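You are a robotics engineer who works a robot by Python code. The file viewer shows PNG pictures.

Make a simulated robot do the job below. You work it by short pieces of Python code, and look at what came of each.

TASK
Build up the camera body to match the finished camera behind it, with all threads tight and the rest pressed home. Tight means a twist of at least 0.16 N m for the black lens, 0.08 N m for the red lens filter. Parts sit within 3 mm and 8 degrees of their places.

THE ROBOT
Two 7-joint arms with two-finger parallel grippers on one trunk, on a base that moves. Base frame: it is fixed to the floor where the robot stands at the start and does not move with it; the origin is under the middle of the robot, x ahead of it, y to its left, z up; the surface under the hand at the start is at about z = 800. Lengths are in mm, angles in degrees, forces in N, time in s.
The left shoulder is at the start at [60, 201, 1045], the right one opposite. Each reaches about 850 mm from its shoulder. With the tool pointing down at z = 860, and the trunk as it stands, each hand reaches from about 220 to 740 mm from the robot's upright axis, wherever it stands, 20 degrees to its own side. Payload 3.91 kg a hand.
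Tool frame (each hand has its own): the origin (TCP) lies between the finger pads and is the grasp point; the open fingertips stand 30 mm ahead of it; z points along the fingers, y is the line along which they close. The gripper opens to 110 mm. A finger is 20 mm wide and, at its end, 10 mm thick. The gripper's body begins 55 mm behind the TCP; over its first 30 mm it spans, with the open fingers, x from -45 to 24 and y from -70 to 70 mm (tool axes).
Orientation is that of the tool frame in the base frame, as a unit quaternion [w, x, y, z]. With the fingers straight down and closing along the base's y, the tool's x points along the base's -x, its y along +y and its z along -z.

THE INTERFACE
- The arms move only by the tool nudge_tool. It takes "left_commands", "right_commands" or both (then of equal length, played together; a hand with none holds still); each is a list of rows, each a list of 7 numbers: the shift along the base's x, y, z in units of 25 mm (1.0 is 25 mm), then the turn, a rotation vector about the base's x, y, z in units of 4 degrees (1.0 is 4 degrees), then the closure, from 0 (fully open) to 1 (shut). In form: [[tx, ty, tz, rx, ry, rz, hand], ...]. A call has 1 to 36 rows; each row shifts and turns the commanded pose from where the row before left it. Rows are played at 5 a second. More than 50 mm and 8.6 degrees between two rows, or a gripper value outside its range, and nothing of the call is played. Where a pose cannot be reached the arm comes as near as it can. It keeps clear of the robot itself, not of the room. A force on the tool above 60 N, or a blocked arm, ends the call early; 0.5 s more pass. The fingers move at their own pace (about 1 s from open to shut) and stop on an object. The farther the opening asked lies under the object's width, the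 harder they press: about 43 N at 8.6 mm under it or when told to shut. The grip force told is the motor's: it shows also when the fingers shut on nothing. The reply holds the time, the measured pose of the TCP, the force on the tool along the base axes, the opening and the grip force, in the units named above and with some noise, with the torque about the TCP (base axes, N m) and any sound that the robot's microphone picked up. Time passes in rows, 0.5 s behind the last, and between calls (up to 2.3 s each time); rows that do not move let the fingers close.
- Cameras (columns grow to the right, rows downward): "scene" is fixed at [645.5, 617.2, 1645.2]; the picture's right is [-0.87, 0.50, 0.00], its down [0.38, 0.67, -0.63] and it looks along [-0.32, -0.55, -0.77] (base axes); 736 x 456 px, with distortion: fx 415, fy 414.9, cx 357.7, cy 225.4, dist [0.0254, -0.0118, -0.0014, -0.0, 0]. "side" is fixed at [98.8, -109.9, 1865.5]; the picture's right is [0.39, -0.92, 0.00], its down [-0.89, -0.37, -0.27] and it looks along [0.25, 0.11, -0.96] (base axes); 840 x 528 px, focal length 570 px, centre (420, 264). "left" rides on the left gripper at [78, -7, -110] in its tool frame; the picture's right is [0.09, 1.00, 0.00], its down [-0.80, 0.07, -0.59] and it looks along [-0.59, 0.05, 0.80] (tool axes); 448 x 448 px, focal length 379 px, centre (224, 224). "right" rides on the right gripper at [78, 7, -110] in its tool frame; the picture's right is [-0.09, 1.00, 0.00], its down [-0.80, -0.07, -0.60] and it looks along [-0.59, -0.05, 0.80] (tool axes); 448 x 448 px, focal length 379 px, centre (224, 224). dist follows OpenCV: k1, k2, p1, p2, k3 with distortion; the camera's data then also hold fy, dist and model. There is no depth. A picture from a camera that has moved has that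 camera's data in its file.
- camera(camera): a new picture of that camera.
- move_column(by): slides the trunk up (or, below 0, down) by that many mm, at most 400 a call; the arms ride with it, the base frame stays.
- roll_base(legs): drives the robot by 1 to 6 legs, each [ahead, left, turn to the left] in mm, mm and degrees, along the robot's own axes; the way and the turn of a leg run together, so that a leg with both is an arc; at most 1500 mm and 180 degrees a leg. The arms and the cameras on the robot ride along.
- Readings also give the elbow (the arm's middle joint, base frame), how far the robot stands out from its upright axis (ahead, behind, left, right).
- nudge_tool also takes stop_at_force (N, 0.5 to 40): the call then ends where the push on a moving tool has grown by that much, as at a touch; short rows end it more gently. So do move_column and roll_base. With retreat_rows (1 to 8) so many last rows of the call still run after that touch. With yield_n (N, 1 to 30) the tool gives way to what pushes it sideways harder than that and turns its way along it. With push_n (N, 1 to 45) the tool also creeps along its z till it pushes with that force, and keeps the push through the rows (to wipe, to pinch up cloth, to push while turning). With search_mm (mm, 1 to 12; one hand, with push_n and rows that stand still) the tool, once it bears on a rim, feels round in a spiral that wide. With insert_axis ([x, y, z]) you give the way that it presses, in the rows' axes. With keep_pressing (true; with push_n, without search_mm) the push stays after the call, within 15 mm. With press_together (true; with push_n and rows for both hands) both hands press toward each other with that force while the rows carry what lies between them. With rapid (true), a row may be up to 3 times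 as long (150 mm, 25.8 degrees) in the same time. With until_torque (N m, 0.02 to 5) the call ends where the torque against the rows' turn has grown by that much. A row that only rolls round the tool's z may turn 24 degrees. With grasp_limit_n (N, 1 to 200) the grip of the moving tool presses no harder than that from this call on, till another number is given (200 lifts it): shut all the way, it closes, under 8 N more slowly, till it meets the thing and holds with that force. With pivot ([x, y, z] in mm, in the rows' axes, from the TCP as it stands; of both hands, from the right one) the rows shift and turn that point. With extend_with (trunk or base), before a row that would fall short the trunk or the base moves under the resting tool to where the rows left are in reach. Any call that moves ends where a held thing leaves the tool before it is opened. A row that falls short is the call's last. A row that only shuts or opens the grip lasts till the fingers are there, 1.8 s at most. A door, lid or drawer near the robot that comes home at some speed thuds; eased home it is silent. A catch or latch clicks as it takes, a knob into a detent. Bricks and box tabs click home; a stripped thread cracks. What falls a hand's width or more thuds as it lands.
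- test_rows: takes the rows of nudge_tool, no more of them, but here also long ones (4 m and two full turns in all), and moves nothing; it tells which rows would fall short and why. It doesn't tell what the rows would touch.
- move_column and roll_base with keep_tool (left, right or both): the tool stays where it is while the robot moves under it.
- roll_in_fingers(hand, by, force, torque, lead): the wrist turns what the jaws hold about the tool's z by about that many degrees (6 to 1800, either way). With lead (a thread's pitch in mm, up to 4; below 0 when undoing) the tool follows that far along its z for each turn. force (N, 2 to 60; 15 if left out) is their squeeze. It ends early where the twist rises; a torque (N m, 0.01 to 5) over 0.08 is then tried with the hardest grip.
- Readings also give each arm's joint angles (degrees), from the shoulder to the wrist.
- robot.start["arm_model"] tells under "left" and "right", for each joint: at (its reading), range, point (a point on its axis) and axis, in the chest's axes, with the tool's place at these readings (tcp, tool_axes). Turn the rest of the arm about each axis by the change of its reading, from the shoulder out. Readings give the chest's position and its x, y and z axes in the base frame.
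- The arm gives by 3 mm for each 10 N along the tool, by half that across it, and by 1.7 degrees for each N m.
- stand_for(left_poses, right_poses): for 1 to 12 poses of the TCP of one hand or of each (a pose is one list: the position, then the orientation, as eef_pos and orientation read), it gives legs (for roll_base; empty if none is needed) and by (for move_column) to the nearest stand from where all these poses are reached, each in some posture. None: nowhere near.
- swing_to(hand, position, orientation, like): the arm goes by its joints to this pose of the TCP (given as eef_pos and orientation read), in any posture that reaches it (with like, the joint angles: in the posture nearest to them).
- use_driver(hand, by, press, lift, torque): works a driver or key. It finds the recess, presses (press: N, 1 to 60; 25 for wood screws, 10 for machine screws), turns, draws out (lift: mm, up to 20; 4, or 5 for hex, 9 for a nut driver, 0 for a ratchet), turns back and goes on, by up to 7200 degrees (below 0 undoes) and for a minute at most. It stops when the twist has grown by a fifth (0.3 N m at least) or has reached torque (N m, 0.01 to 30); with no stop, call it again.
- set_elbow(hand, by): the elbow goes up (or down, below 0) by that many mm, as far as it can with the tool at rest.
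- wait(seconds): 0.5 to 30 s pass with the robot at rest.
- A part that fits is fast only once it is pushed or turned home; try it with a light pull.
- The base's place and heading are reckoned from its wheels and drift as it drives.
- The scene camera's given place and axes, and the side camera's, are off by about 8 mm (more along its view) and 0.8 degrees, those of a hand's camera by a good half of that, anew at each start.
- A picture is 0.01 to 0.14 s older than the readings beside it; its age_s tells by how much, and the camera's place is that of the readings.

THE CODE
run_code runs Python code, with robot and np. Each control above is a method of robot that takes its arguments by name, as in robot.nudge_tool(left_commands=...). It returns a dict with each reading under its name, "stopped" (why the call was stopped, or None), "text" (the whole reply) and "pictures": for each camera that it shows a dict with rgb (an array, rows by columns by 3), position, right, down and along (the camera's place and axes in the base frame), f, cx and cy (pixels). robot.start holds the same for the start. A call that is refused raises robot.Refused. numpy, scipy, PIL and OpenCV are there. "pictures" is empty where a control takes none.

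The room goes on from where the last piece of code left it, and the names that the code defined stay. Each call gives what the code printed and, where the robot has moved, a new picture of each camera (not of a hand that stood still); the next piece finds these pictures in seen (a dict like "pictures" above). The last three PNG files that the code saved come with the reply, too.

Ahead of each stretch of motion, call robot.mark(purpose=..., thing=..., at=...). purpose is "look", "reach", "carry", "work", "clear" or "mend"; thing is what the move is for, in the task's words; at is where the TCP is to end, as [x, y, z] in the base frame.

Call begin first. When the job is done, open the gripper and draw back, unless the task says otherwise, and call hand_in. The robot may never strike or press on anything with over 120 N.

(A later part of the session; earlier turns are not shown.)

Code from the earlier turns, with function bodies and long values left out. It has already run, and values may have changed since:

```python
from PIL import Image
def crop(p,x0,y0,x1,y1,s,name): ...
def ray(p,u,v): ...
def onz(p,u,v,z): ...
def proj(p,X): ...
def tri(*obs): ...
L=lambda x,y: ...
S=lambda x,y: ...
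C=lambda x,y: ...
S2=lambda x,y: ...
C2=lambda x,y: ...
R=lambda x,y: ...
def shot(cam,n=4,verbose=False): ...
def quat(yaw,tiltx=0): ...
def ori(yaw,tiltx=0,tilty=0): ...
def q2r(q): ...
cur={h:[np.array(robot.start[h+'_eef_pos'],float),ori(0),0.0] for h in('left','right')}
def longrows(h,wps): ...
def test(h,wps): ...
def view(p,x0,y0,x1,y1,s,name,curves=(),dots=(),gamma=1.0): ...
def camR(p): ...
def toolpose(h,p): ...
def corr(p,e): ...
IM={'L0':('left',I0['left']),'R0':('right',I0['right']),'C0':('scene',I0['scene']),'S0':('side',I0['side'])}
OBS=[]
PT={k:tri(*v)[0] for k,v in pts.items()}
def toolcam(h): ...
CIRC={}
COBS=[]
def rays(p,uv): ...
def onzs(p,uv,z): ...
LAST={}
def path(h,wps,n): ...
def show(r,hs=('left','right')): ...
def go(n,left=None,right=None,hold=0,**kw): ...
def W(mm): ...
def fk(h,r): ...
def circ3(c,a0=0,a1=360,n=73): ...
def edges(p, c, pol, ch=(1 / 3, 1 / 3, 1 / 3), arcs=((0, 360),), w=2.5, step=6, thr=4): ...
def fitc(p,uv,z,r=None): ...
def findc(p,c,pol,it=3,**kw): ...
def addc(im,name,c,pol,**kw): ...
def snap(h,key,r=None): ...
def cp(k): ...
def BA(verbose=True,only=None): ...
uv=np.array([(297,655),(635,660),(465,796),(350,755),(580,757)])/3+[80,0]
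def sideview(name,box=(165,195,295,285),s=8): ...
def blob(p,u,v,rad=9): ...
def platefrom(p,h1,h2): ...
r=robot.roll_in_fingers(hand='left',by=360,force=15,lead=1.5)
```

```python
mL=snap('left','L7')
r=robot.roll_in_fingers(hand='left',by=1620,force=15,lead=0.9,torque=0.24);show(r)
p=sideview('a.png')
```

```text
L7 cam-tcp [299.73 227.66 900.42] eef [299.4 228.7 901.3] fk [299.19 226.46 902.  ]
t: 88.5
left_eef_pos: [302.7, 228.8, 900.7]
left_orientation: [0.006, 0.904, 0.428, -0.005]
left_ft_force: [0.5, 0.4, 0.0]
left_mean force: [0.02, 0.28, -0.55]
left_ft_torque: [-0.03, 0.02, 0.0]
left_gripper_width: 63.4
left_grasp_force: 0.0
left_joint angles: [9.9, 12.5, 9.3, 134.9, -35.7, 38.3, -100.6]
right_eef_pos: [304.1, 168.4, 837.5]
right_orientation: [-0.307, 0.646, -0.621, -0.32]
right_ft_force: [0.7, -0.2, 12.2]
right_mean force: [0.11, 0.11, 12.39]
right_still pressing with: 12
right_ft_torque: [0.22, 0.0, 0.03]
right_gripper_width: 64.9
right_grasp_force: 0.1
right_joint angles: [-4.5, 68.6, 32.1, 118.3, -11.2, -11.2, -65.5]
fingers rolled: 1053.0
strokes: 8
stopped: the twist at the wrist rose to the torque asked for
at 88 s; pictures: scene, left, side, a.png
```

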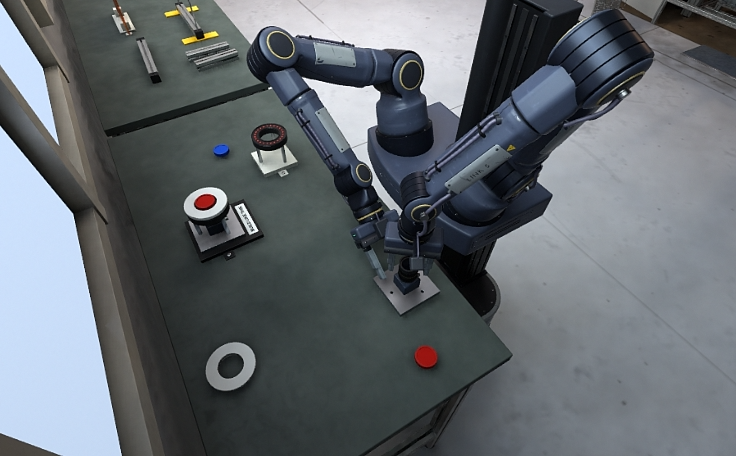

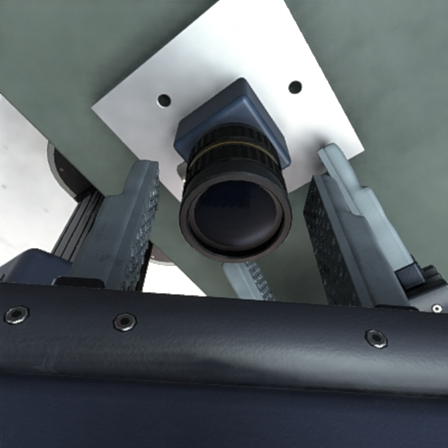

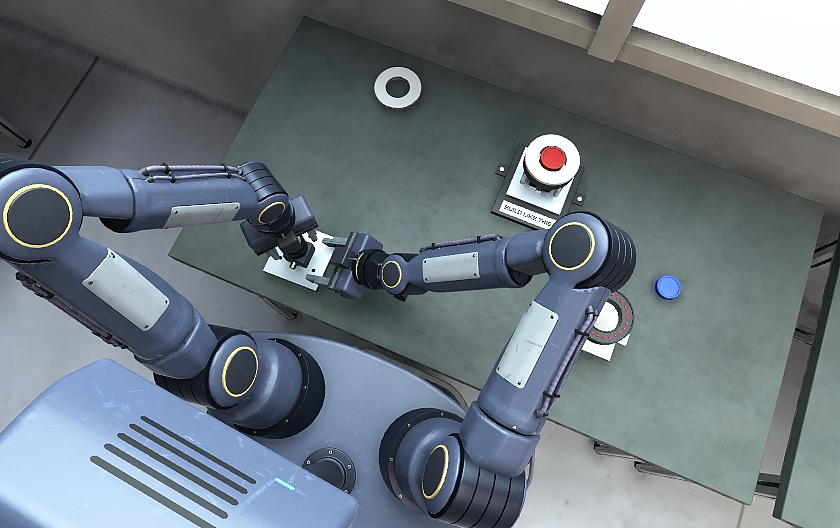

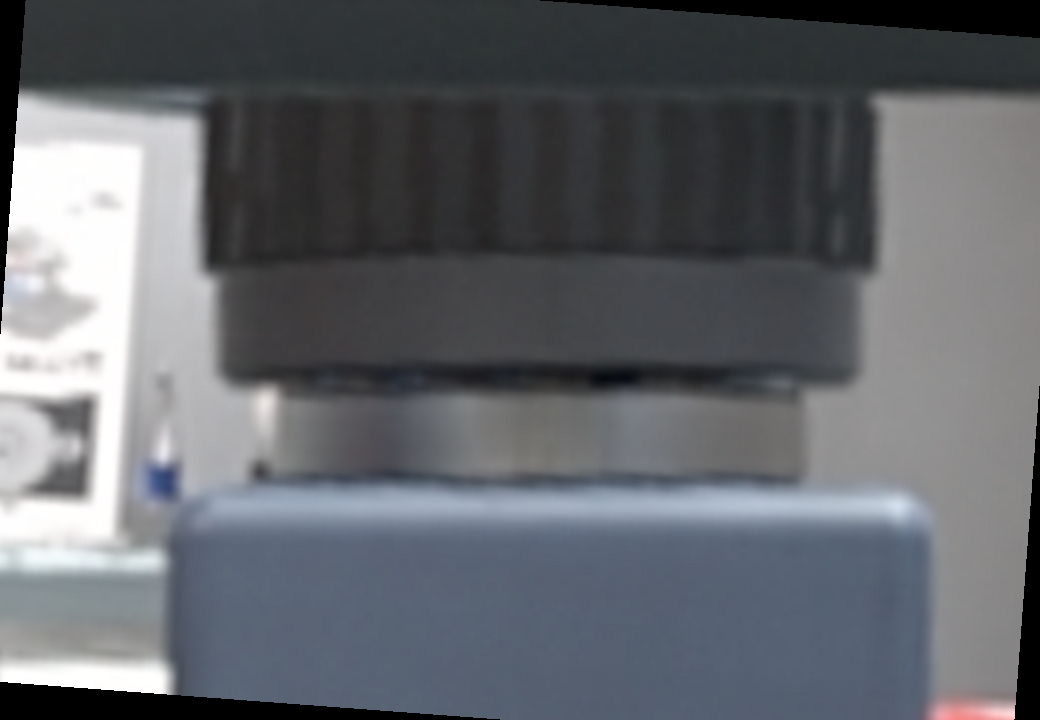

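```python
pLensTight=p
mL=snap('left','L8')
for im,hs in(('L7',{'H3':(237,55),'H2':(172,161),'H1':(289,166)}),('L8',{'H3':(295,87),'H2':(164,100)}),('L6',{'H1':(169,89),'H2':(299,96)})):
    for k,q in hs.items():
        if im=='L7' and k=='H1': continue
        b=blob(IM[im][1],*q,rad=10 if q[1]<150 else 8);OBS.append((im,'n'+k,*b,.6));print(im,k,b,proj(cp(im),PT['n'+k]))
OBS+= [('L7','nC',124.5,16.5,.8),('L7','nD',352.5,28.5,.8),('L8','nB',92,108,.8),('L8','nD',364.5,150,.8)]
IM['C3']=('scene',shot('scene',3));IM['S3']=('side',shot('side',3))
for im in('S3','C3'):
    addc(im,'dout',[707,205,810,46],-1);addc(im,'din',[707,205,810,24],+1)
BA(only=lambda k:k[0]=='n' or k in('ring','mred','mdiff'))
view(IM['C3'][1],240,112,310,186,13,'a.png',[proj(cp('C3'),circ3([*PT['ring'],rr])) for rr in(27,48)],gamma=.6)
view(IM['S0'][1],562,280,642,366,11,'b.png',[proj(cp('S0'),circ3([*PT['ring'],rr])) for rr in(27,48)],gamma=.8)
view(IM['C3'][1],172,178,270,268,10,'c.png',[proj(cp('C3'),circ3([*PT['mdiff'],rr])) for rr in(24,46)],gamma=.5)
```

```text
L8 cam-tcp [302.14 226.88 900.03] eef [302.7 228.8 900.7] fk [299.6  226.34 901.05]
L7 H3 (np.float64(237.29879194941947), np.float64(55.48131461353547)) [[237.09  48.78]]
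L7 H2 (np.float64(172.43887902890077), np.float64(160.83846052718073)) [[171.33 156.91]]
L8 H3 (np.float64(295.3174261377393), np.float64(87.41336087042647)) [[294.51  85.03]]
L8 H2 (np.float64(164.63910318240744), np.float64(100.46006452069226)) [[162.88 100.48]]
L6 H1 (np.float64(169.12736602463772), np.float64(89.75465389155316)) [[168.68  90.12]]
L6 H2 (np.float64(299.4256553799568), np.float64(95.99218871204404)) [[298.72  96.77]]
S3 dout [707.81 205.72 810.    48.69] 60 0.29
S3 din [707.74 205.77 810.    25.25] 60 0.31
C3 dout [707.5  204.61 810.    48.59] 60 0.21
C3 din [707.48 204.64 810.    25.47] 59 0.25
  big ('L2', 'lens') 2.8
  big left 2.4
  big scene 2.6
  big L7 3.1
cost 59.65328065716431 hw 9.473438311310296 tz 29.05968843951828
left [-3.27 -3.19 -3.51  0.41 -0.21 -0.42] [0.48 0.57 0.6  0.14 0.15 0.1 ]
right [ 0.85  2.41  5.83 -0.35  0.36  0.19] [0.46 0.57 0.6  0.15 0.15 0.11]
scene [ 0.11 -2.82 28.84 -0.25 -0.2   0.74] [3.1  2.77 2.28 0.17 0.18 0.14]
side [-2.41 -0.49 18.79  0.04 -0.29 -0.07] [3.54 3.5  2.53 0.19 0.18 0.12]
mred [ 618.98 -140.37  919.71] [1.55 1.39 1.95]
mdiff [ 618.62 -141.26  913.8 ] [1.55 1.4  1.96]
ring [ 389.42 -319.7   895.2 ] [1.52 1.7  2.33]
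nA [250.67 171.74 811.27] [0.38 0.42 0.62]
nB [246.11 280.48 811.15] [0.37 0.37 0.61]
nC [354.24 284.8  811.29] [0.33 0.39 0.6 ]
nD [358.73 176.77 811.36] [0.31 0.37 0.55]
nH1 [284.05 193.42 811.4 ] [0.32 0.35 0.55]
nH2 [281.2  261.77 811.18] [0.3 0.3 0.6]
nH3 [341.78 229.95 811.42] [0.28 0.31 0.58]
mount [400.2  235.4  849.06  12.78] [0.47 0.4  0.73 0.12]
red [363.53 387.48 815.26  22.08] [0.51 0.47 0.87 0.14]
lens [251.34 314.16 850.36  20.95] [0.37 0.32 0.86 0.12]
nmount [302.12 228.61 849.02  12.77] [0.51 0.52 0.78 0.29]
dout [706.35 205.04 811.04  48.54] [1.18 1.02 1.54 0.34]
din [706.31 205.09 810.98  25.3 ] [1.17 1.02 1.54 0.32]
at 88 s; pictures: a.png, b.png, c.png
```

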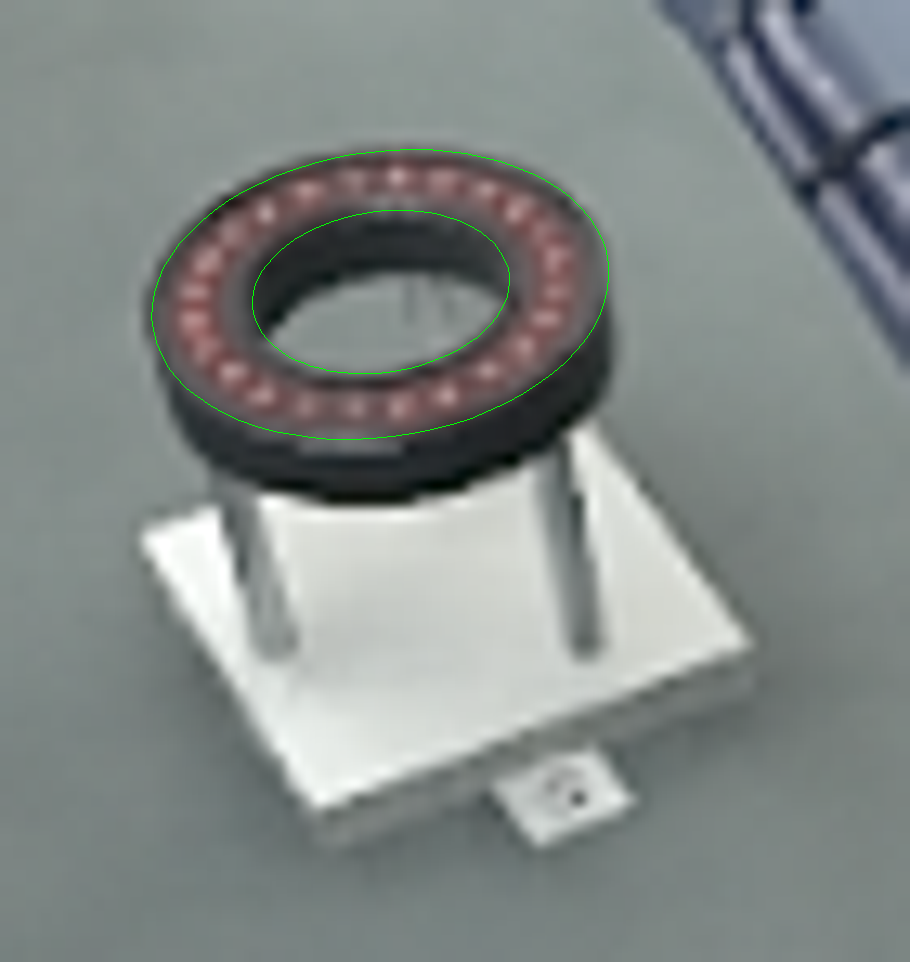

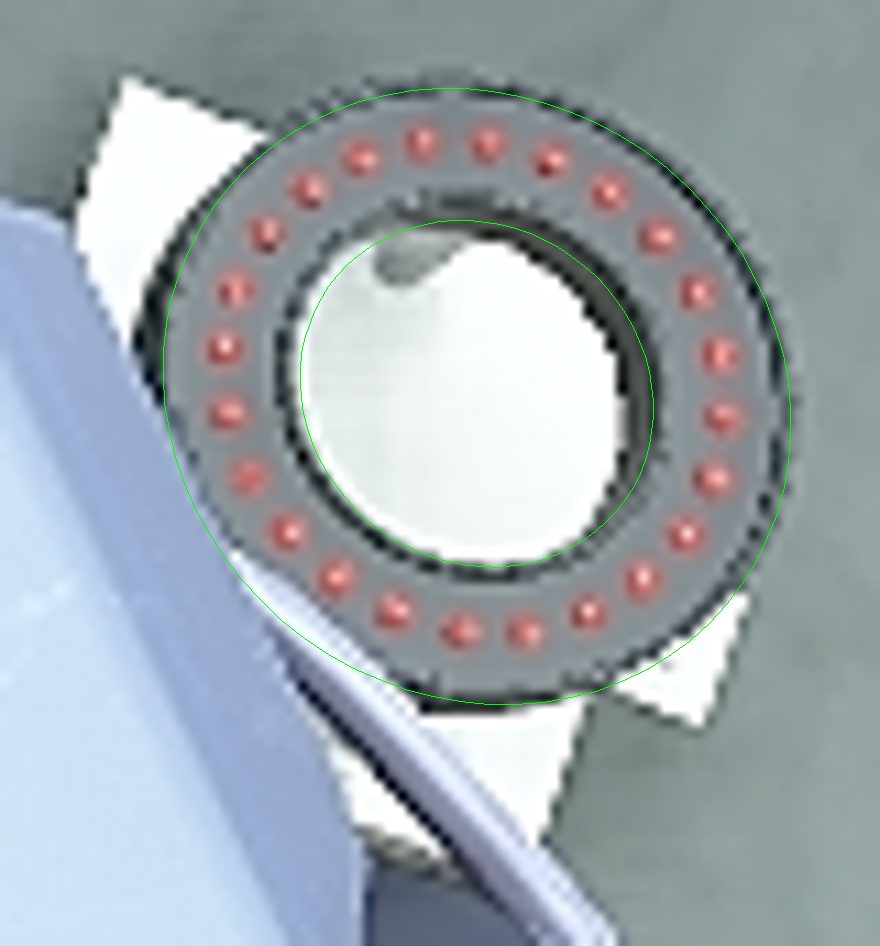

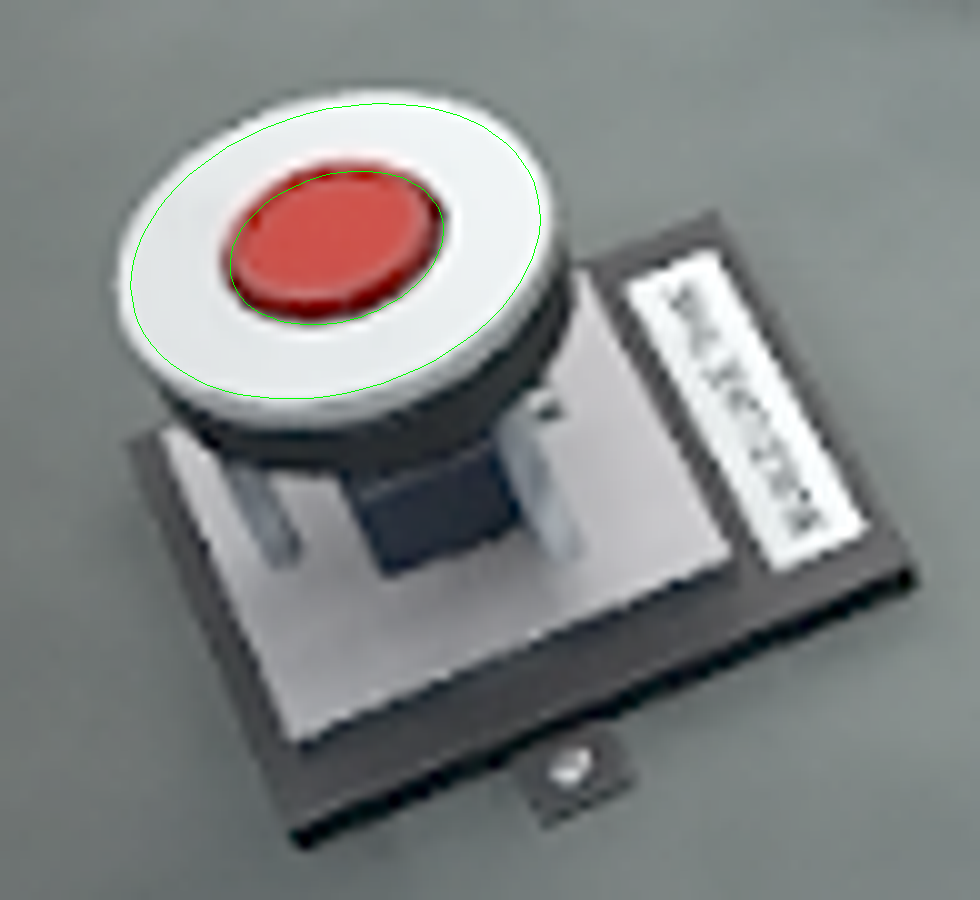

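```python
def sync(h,r=None,g=None):
    r=r or LAST['r'];cur[h][0]=np.array(r[h+'_eef_pos'],float);cur[h][1]=q2r(r[h+'_orientation'])
    if g is not None: cur[h][2]=g
sync('left',g=W(63));cur['left'][0]=np.array([301.8,227.6,900.6])
robot.mark(purpose='reach',thing='red lens filter',at=[363.5,387.5,835])
r=go(16,left=[([302,228,938],ori(-125),W(63)),([345,335,930],ori(-78),W(63)),([363.5,387.5,880],ori(-62),W(63)),([363.5,387.5,852],ori(-60),W(63))])
mL=snap('left','L9')
u=addc('L9','red',CIRC['red'],-1,ch=(1,0,0),w=5)
view(IM['L9'][1],120,80,360,280,4,'a.png',[proj(cp('L9'),circ3(CIRC['red']))],[u])
```

```text
t: 92.1
left_eef_pos: [364.8, 386.9, 852.6]
left_orientation: [0.0, 0.501, 0.866, 0.0]
left_ft_force: [-0.3, 0.0, 0.5]
left_ft_torque: [-0.03, 0.0, 0.01]
left_gripper_width: 63.4
left_grasp_force: 0.1
left_joint angles: [23.5, 24.2, -7.2, 113.9, -25.9, 34.5, -69.3]
left joints allow a turn about the tool's z of: [120.0, -320.0]
L9 cam-tcp [363.99 389.05 852.67] eef [364.8 386.9 852.6] fk [361.96 387.54 853.09]
L9 red [364.46 387.53 815.26  21.61] 59 0.08
at 92 s; pictures: scene, left, side, a.png
```

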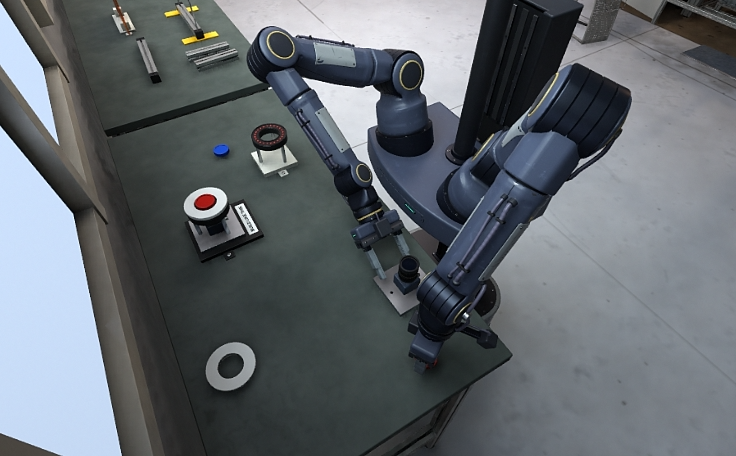

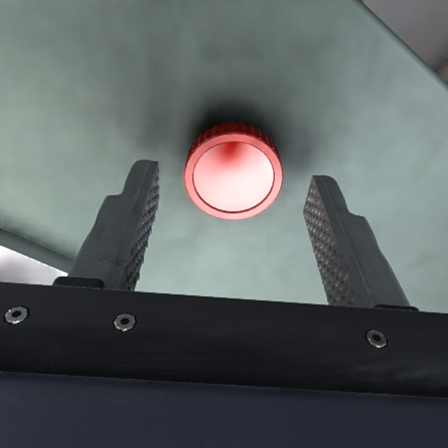

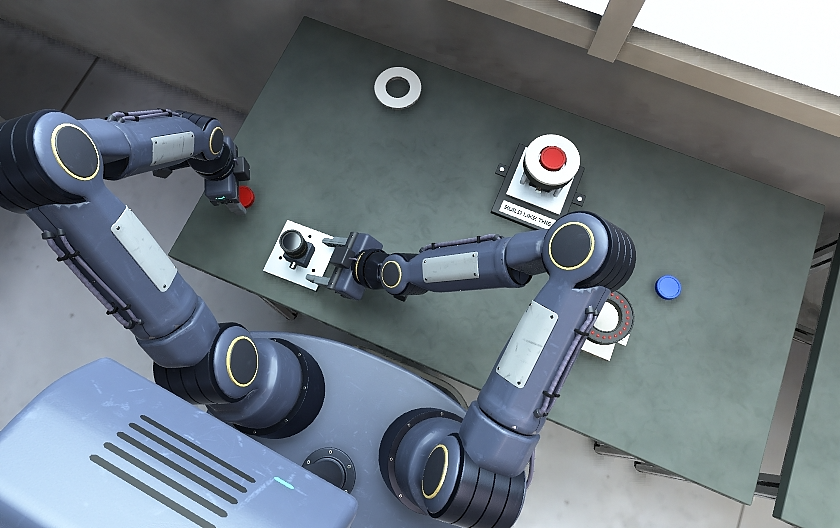

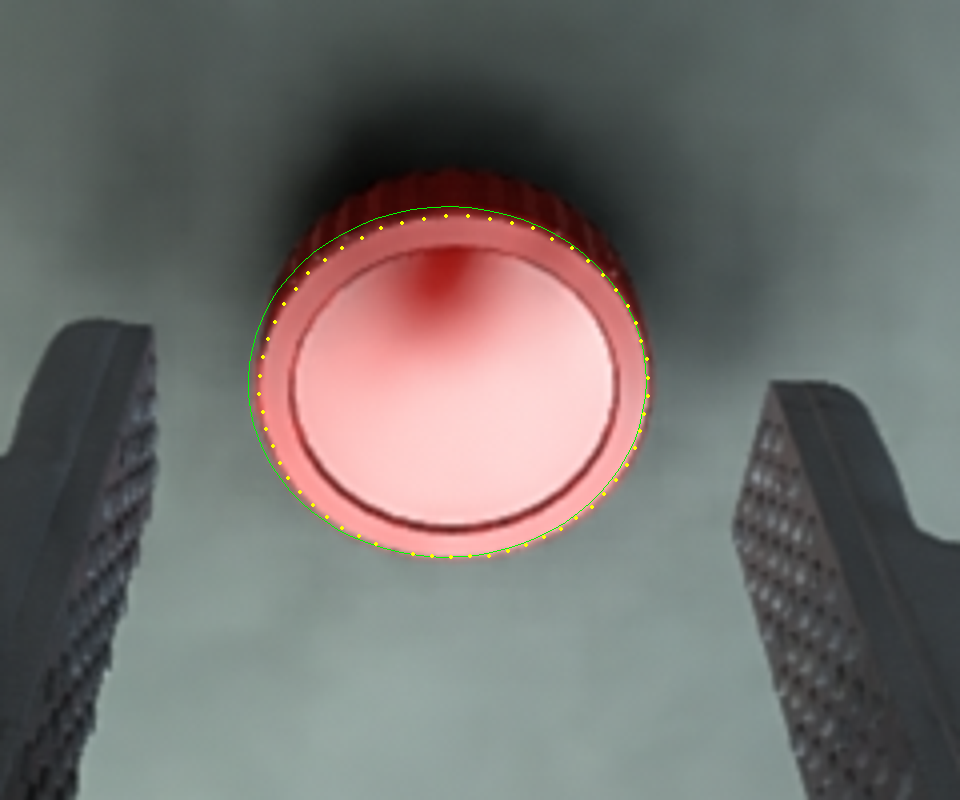

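```python
COBS[:]=[o for o in COBS if o[0]!='L9']
r=robot.nudge_tool(left_commands=[[0,-.4/25,-8/25,0,0,0,W(60)],[0,0,-7/25,0,0,0,W(56)],[0,0,-2.6/25,0,0,0,W(52)],[0,0,0,0,0,0,1],[0,0,0,0,0,0,1]],grasp_limit_n=25);show(r,['left'])
mL=snap('left','L10');zf=mL[2]
c,uvF,s=findc(cp('L10'),np.array([364.4,387.5,815.3,21.6]),-1,ch=(1,0,0),w=5);print(c,s,mL)
view(IM['L10'][1],120,100,360,300,4,'a.png',[],[uvF])
```

```text
t: 93.9
left_eef_pos: [363.1, 386.9, 834.6]
left_orientation: [-0.001, 0.498, 0.867, -0.001]
left_ft_force: [-0.2, 0.9, 0.1]
left_mean force: [-0.09, 0.17, -0.12]
left_ft_torque: [0.0, 0.02, -0.02]
left_gripper_width: 43.4
left_grasp_force: 25.3
left_joint angles: [23.6, 27.1, -8.0, 114.1, -26.8, 31.5, -68.2]
left joints allow a turn about the tool's z of: [130.0, -320.0]
L10 cam-tcp [362.71 387.64 834.23] eef [363.1 386.9 834.6] fk [361.33 385.93 834.52]
[362.5  387.86 815.3   21.74] 0.302790970271505 [362.9  387.27 834.42]
at 94 s; pictures: scene, left, side, a.png
```

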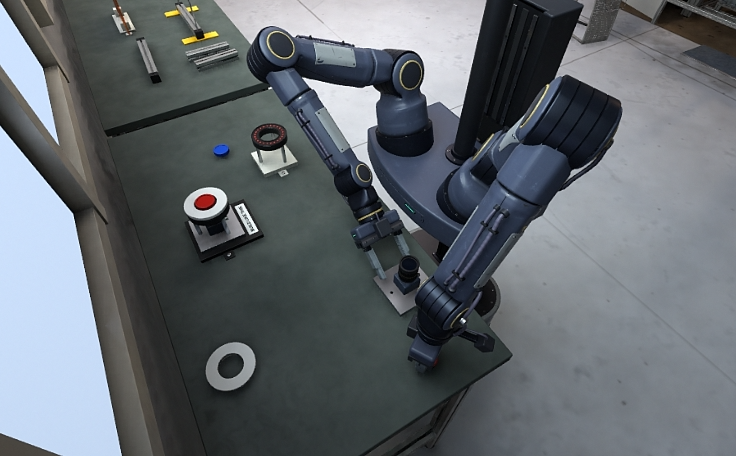

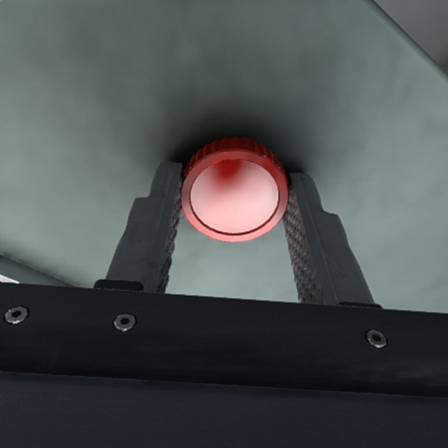

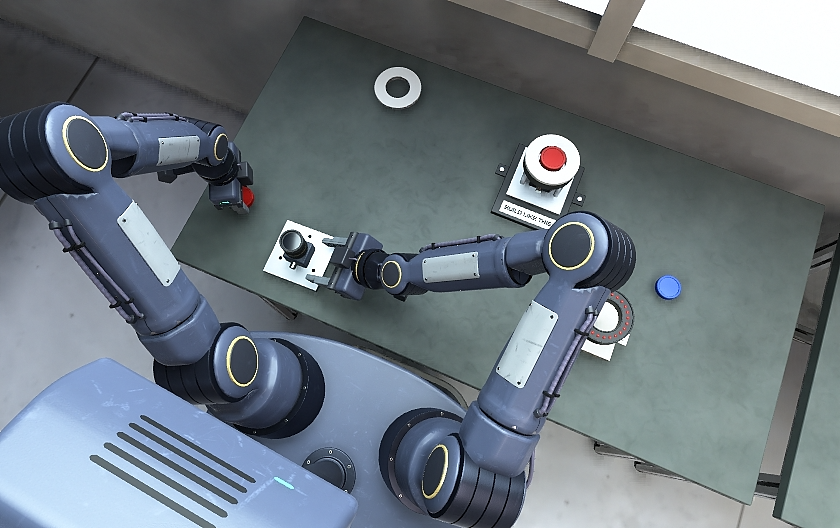

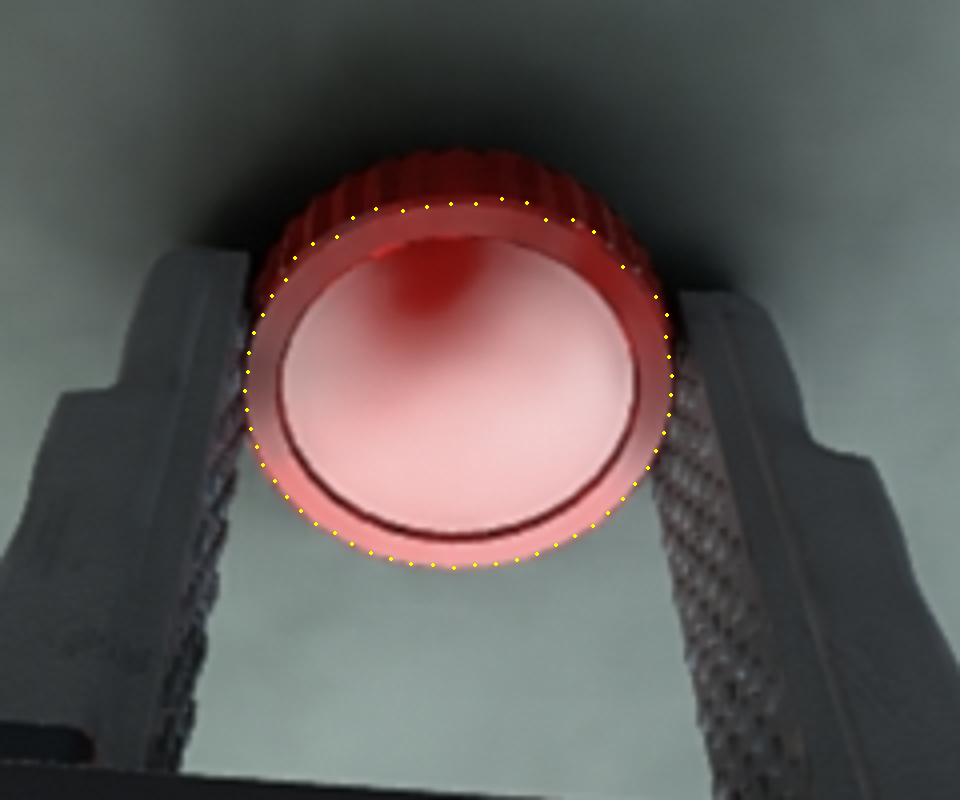

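```python
cur['left']=[np.array([363.0,387.0,834.4]),ori(-60),1.0]
robot.mark(purpose='carry',thing='red lens filter',at=[302.5,228.5,927])
r=go(15,left=[([362,384,880],ori(-57),1),([335,315,948],ori(-30),1),([304,233,948],ori(-2),1),([302.5,228.5,936],ori(0),1)])
mL=snap('left','L11');p=cp('L11')
h=proj(p,[PT['nH1'],PT['nH2']]);print(platefrom(p,h[0],h[1]))
c,uv2,s=findc(p,np.array([mL[0]-.6,mL[1],mL[2]-zf+815.3,21.6]),-1,ch=(1,0,0),w=4);print(c,s,mL)
view(IM['L11'][1],120,0,360,260,4,'a.png',[proj(p,circ3([302.4,228.5,895,21]))],[uv2,h],gamma=.6)
```

```text
t: 97.3
left_eef_pos: [302.4, 227.9, 936.1]
left_orientation: [0.001, -0.002, 1.0, 0.0]
left_ft_force: [0.3, -0.5, -1.3]
left_ft_torque: [-0.01, 0.02, -0.02]
left_gripper_width: 43.4
left_grasp_force: 25.2
left_joint angles: [-3.8, 6.5, -2.0, 132.8, -28.6, 45.0, 23.2]
left joints allow a turn about the tool's z of: [200.0, -150.0]
L11 cam-tcp [304.03 229.64 933.57] eef [302.4 227.9 936.1] fk [301.13 227.06 935.4 ]
(array([302.62, 228.64, 811.2 ]), np.float64(68.68927579866936), np.float64(1.8087252121720938))
[302.69 228.7  915.72  21.63] 0.08925958066216333 [303.21 228.77 934.84]
at 97 s; pictures: scene, left, side, a.png
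```

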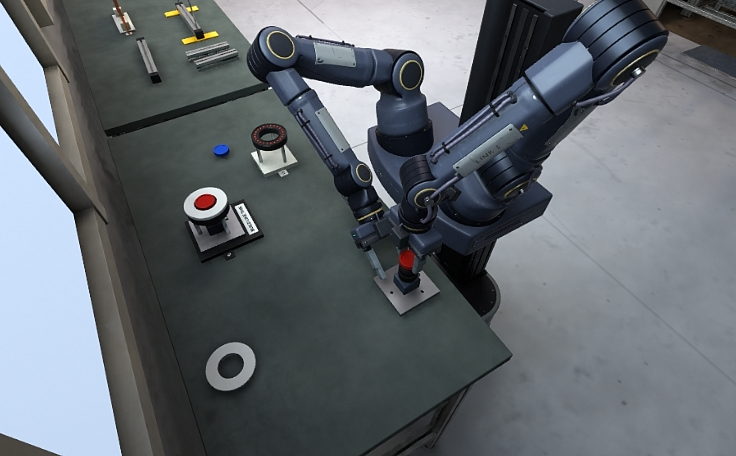

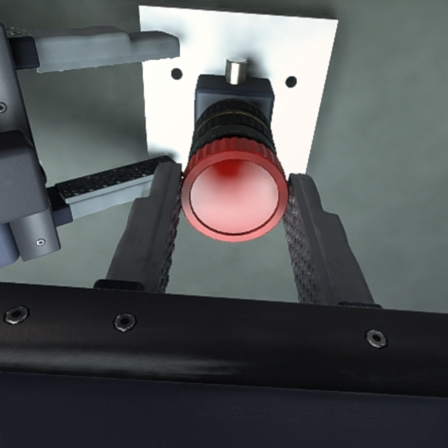

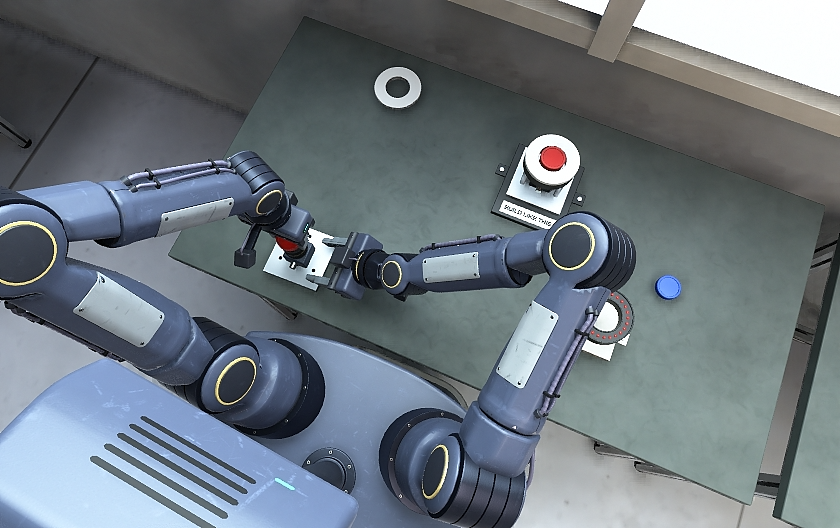

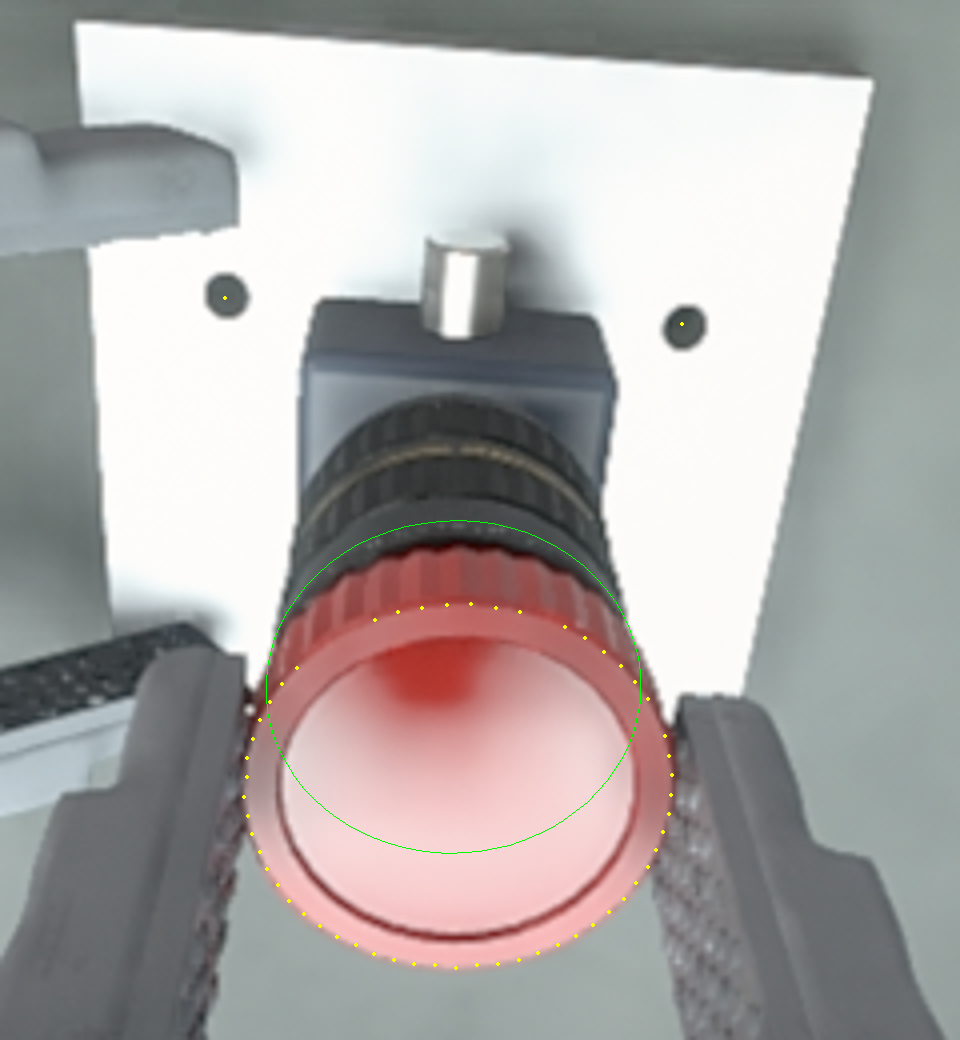

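```python
r=robot.nudge_tool(left_commands=[[.2/25,0,-3/25,0,0,0,1],[0,0,-2/25,0,0,0,1]]+[[0,0,0,0,0,0,1]]*6,push_n=4);show(r)
mL=snap('left','L12');p=cp('L12')
h=proj(p,[PT['nH1'],PT['nH2']]);print(platefrom(p,h[0],h[1]))
c,uv2,s=findc(p,np.array([mL[0]-.6,mL[1],mL[2]-zf+815.3,21.6]),-1,ch=(1,0,0),w=4);print(c,s,mL)
view(IM['L12'][1],160,60,310,250,5,'a.png',gamma=.6)
IM['C4']=('scene',shot('scene',3));view(IM['C4'][1],375,235,445,305,14,'b.png',gamma=.5)
```

```text
t: 99.1
left_eef_pos: [304.1, 226.8, 930.4]
left_orientation: [0.0, -0.002, 1.0, -0.001]
left_ft_force: [0.1, -2.3, 5.4]
left_mean force: [-0.21, -2.03, 4.93]
left_ft_torque: [0.04, 0.09, 0.02]
left_gripper_width: 43.4
left_grasp_force: 25.2
left_joint angles: [-3.5, 7.3, -2.2, 133.0, -29.1, 43.9, 23.5]
right_eef_pos: [304.1, 168.0, 837.5]
right_orientation: [-0.307, 0.646, -0.621, -0.32]
right_ft_force: [0.0, 0.5, 12.4]
right_mean force: [-0.35, 0.21, 11.98]
right_still pressing with: 12
right_ft_torque: [0.22, -0.05, -0.03]
right_gripper_width: 64.9
right_grasp_force: 0.2
right_joint angles: [-4.5, 68.6, 32.1, 118.2, -11.2, -11.2, -65.5]
left joints allow a turn about the tool's z of: [200.0, -150.0]
L12 cam-tcp [302.03 228.8  929.38] eef [304.1 226.8 930.4] fk [302.88 227.58 930.54]
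(array([302.28, 227.63, 811.2 ]), np.float64(68.62550633884337), np.float64(1.8048226468069053))
[302.52 227.66 910.77  21.59] 0.07204061879258607 [303.06 227.8  929.89]
at 99 s; pictures: scene, left, side, a.png, b.png
```

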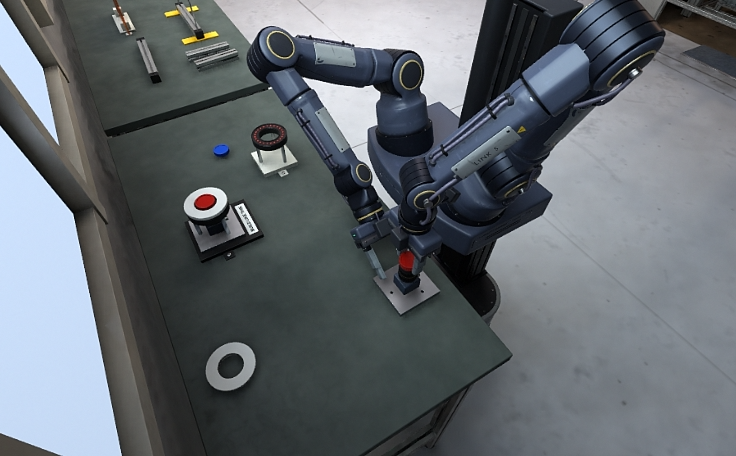

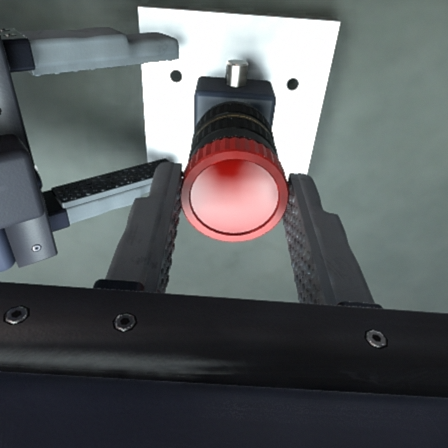

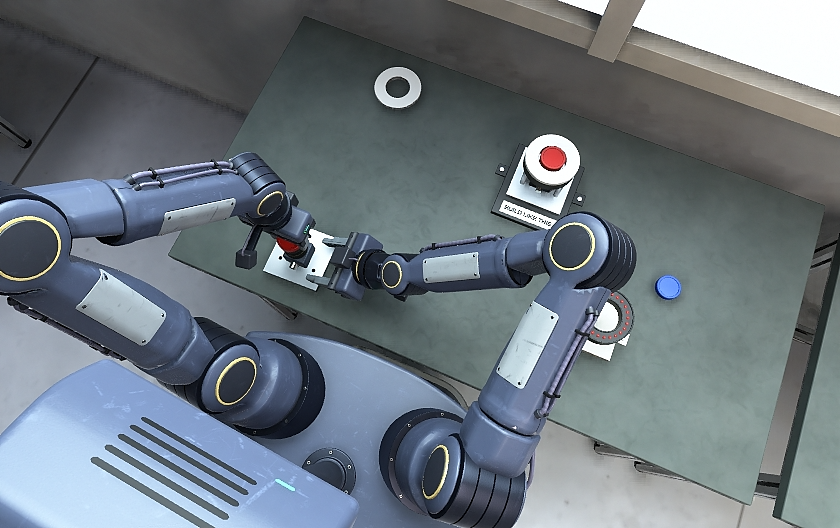

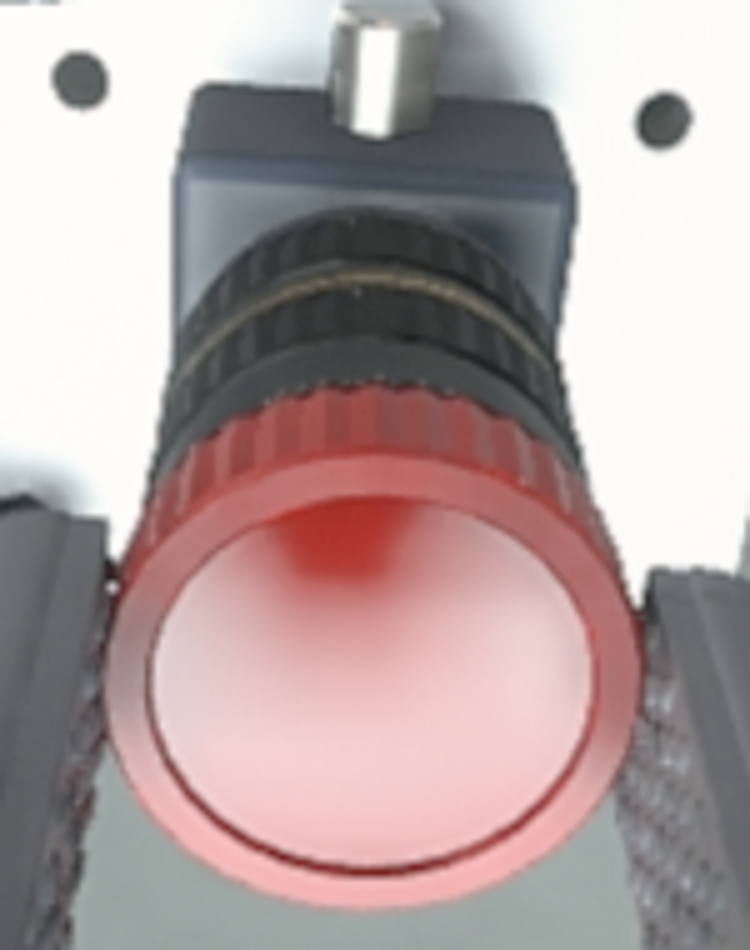

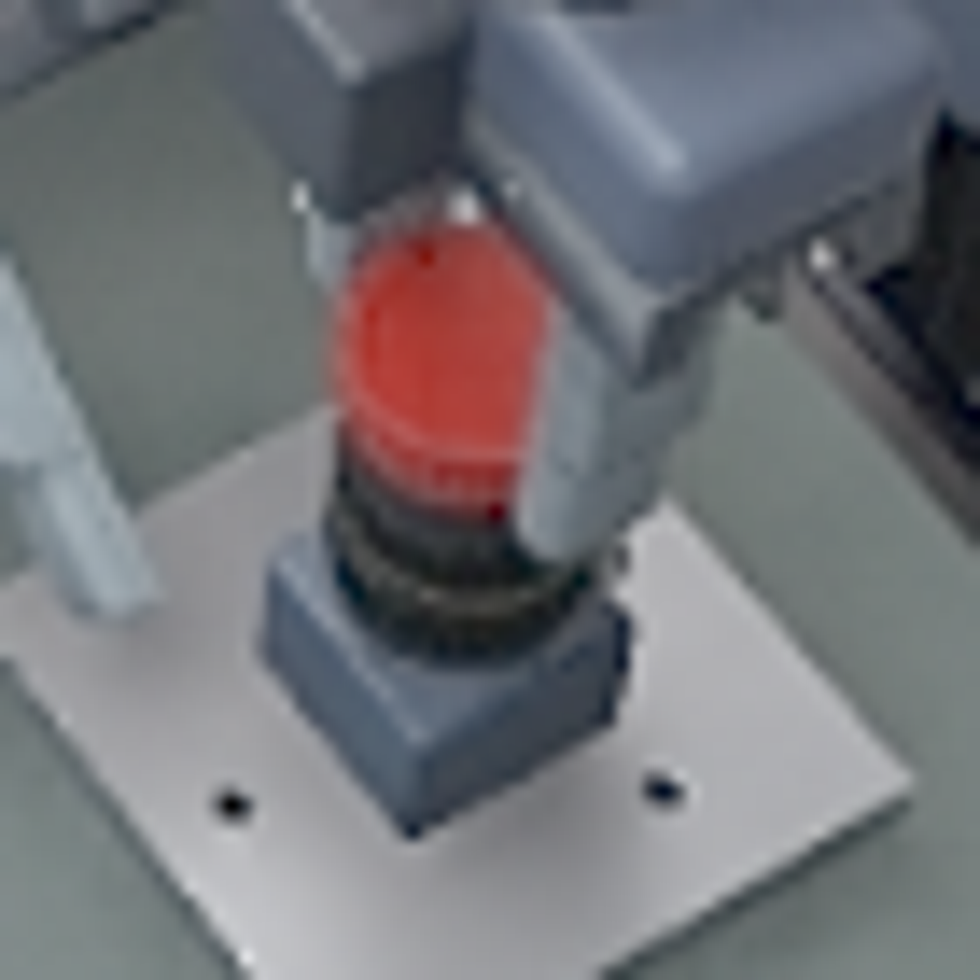

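```python
robot.mark(purpose='work',thing='red lens filter',at=[302.5,228.5,927])
r=robot.roll_in_fingers(hand='left',by=360,force=12,lead=0.75);show(r)
mL=snap('left','L13');p=cp('L13')
a=view(IM['L12'][1],170,70,300,250,4,None,gamma=.6);b=view(IM['L13'][1],170,70,300,250,4,None,gamma=.6)
Image.fromarray(np.hstack([np.array(a),np.array(b)])).save('a.png')
IM['C5']=('scene',shot('scene',3));view(IM['C5'][1],375,235,445,305,14,'b.png',gamma=.5)
```

```text
t: 113.0
left_eef_pos: [301.4, 228.6, 931.0]
left_orientation: [0.001, 1.0, -0.002, -0.001]
left_ft_force: [0.4, 0.2, -0.6]
left_mean force: [1.08, 0.17, -0.94]
left_ft_torque: [-0.07, 0.03, 0.04]
left_gripper_width: 66.9
left_grasp_force: 0.1
left_joint angles: [10.2, 7.2, 12.4, 133.3, -31.2, 44.9, -154.8]
right_eef_pos: [304.1, 168.4, 837.5]
right_orientation: [-0.307, 0.646, -0.621, -0.32]
right_ft_force: [-0.1, 0.6, 12.7]
right_mean force: [0.13, -0.1, 11.98]
right_still pressing with: 12
right_ft_torque: [0.18, -0.03, -0.01]
right_gripper_width: 64.9
right_grasp_force: 0.1
right_joint angles: [-4.5, 68.6, 32.1, 118.3, -11.2, -11.2, -65.5]
fingers rolled: 360.0
strokes: 3
L13 cam-tcp [299.76 227.45 928.98] eef [301.4 228.6 931. ] fk [300.84 227.46 930.42]
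at 113 s; pictures: scene, left, side, a.png, b.png
```

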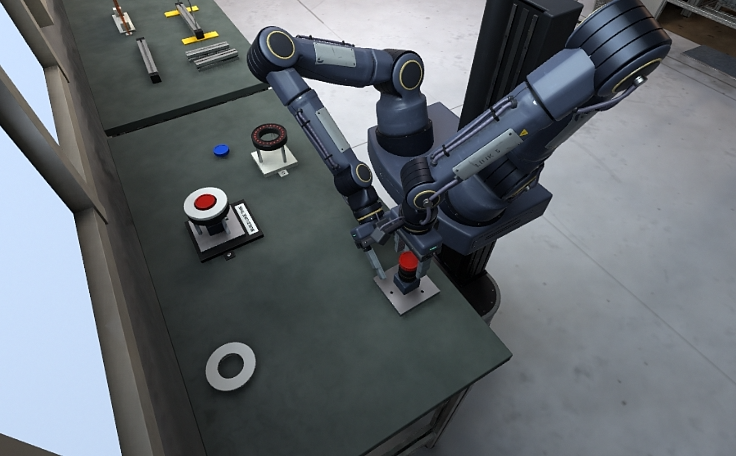

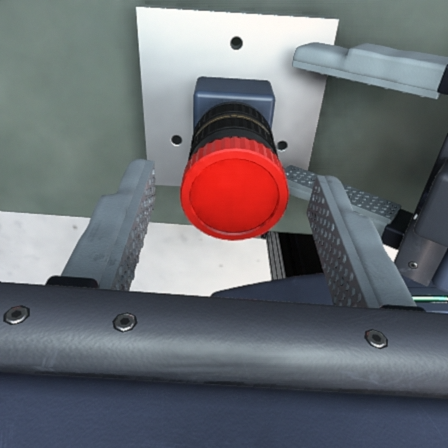

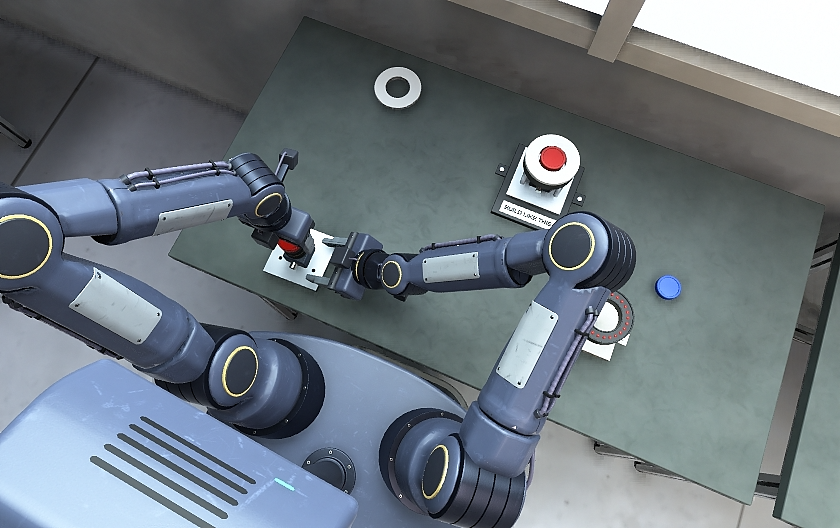

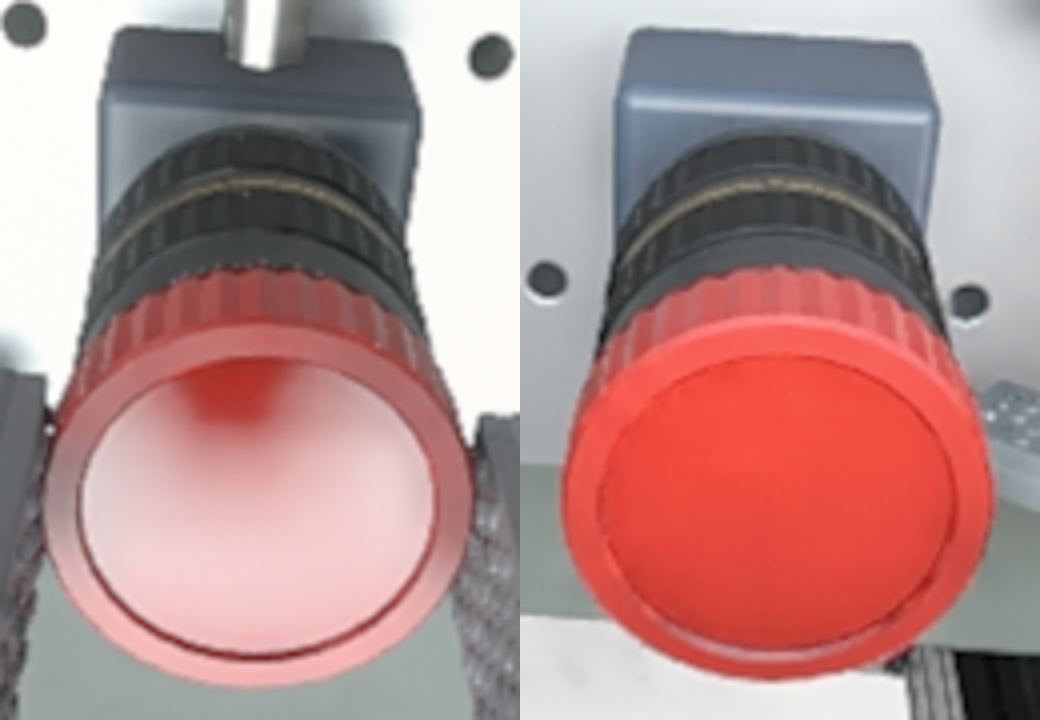

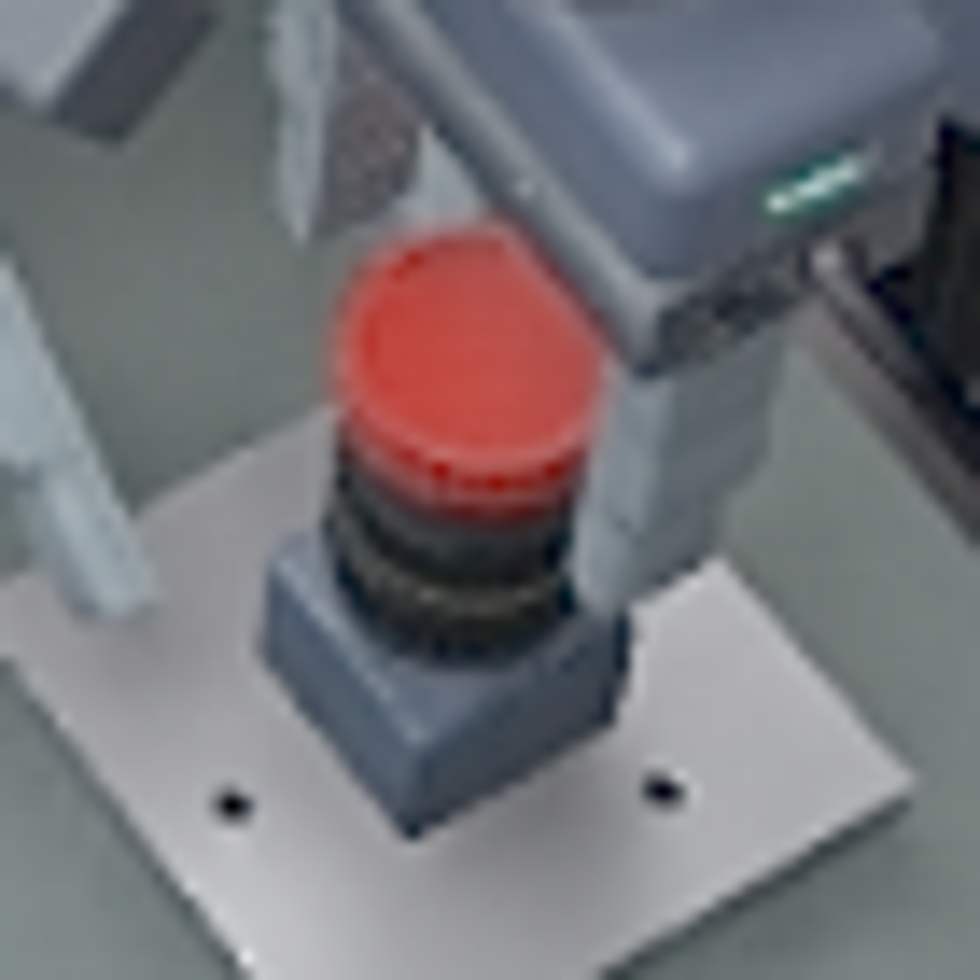

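```python
r=robot.roll_in_fingers(hand='left',by=1440,force=12,lead=0.75,torque=0.125);show(r)
mL=snap('left','L14');p=cp('L14')
a=view(IM['L13'][1],170,70,300,250,4,None,gamma=.6);b=view(IM['L14'][1],170,70,300,250,4,None,gamma=.6)
Image.fromarray(np.hstack([np.array(a),np.array(b)])).save('a.png')
p=sideview('b.png')
```

```text
t: 157.5
left_eef_pos: [302.7, 227.8, 929.2]
left_orientation: [-0.002, 0.857, 0.515, -0.01]
left_ft_force: [0.1, 0.6, -0.1]
left_mean force: [0.2, 0.09, -0.4]
left_ft_torque: [-0.01, 0.01, 0.02]
left_gripper_width: 66.6
left_grasp_force: 0.0
left_joint angles: [4.4, 7.9, 6.0, 132.5, -29.6, 45.2, -94.1]
right_eef_pos: [304.1, 168.4, 837.5]
right_orientation: [-0.307, 0.646, -0.621, -0.32]
right_ft_force: [-0.1, 0.5, 12.2]
right_mean force: [0.25, 0.32, 11.97]
right_still pressing with: 12
right_ft_torque: [0.21, -0.08, 0.02]
right_gripper_width: 64.9
right_grasp_force: 0.1
right_joint angles: [-4.5, 68.6, 32.1, 118.3, -11.2, -11.2, -65.5]
fingers rolled: 683.0
strokes: 6
stopped: the twist at the wrist rose to the torque asked for
L14 cam-tcp [302.07 229.56 928.64] eef [302.7 227.8 929.2] fk [302.22 227.52 929.42]
at 158 s; pictures: scene, left, side, a.png, b.png
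```

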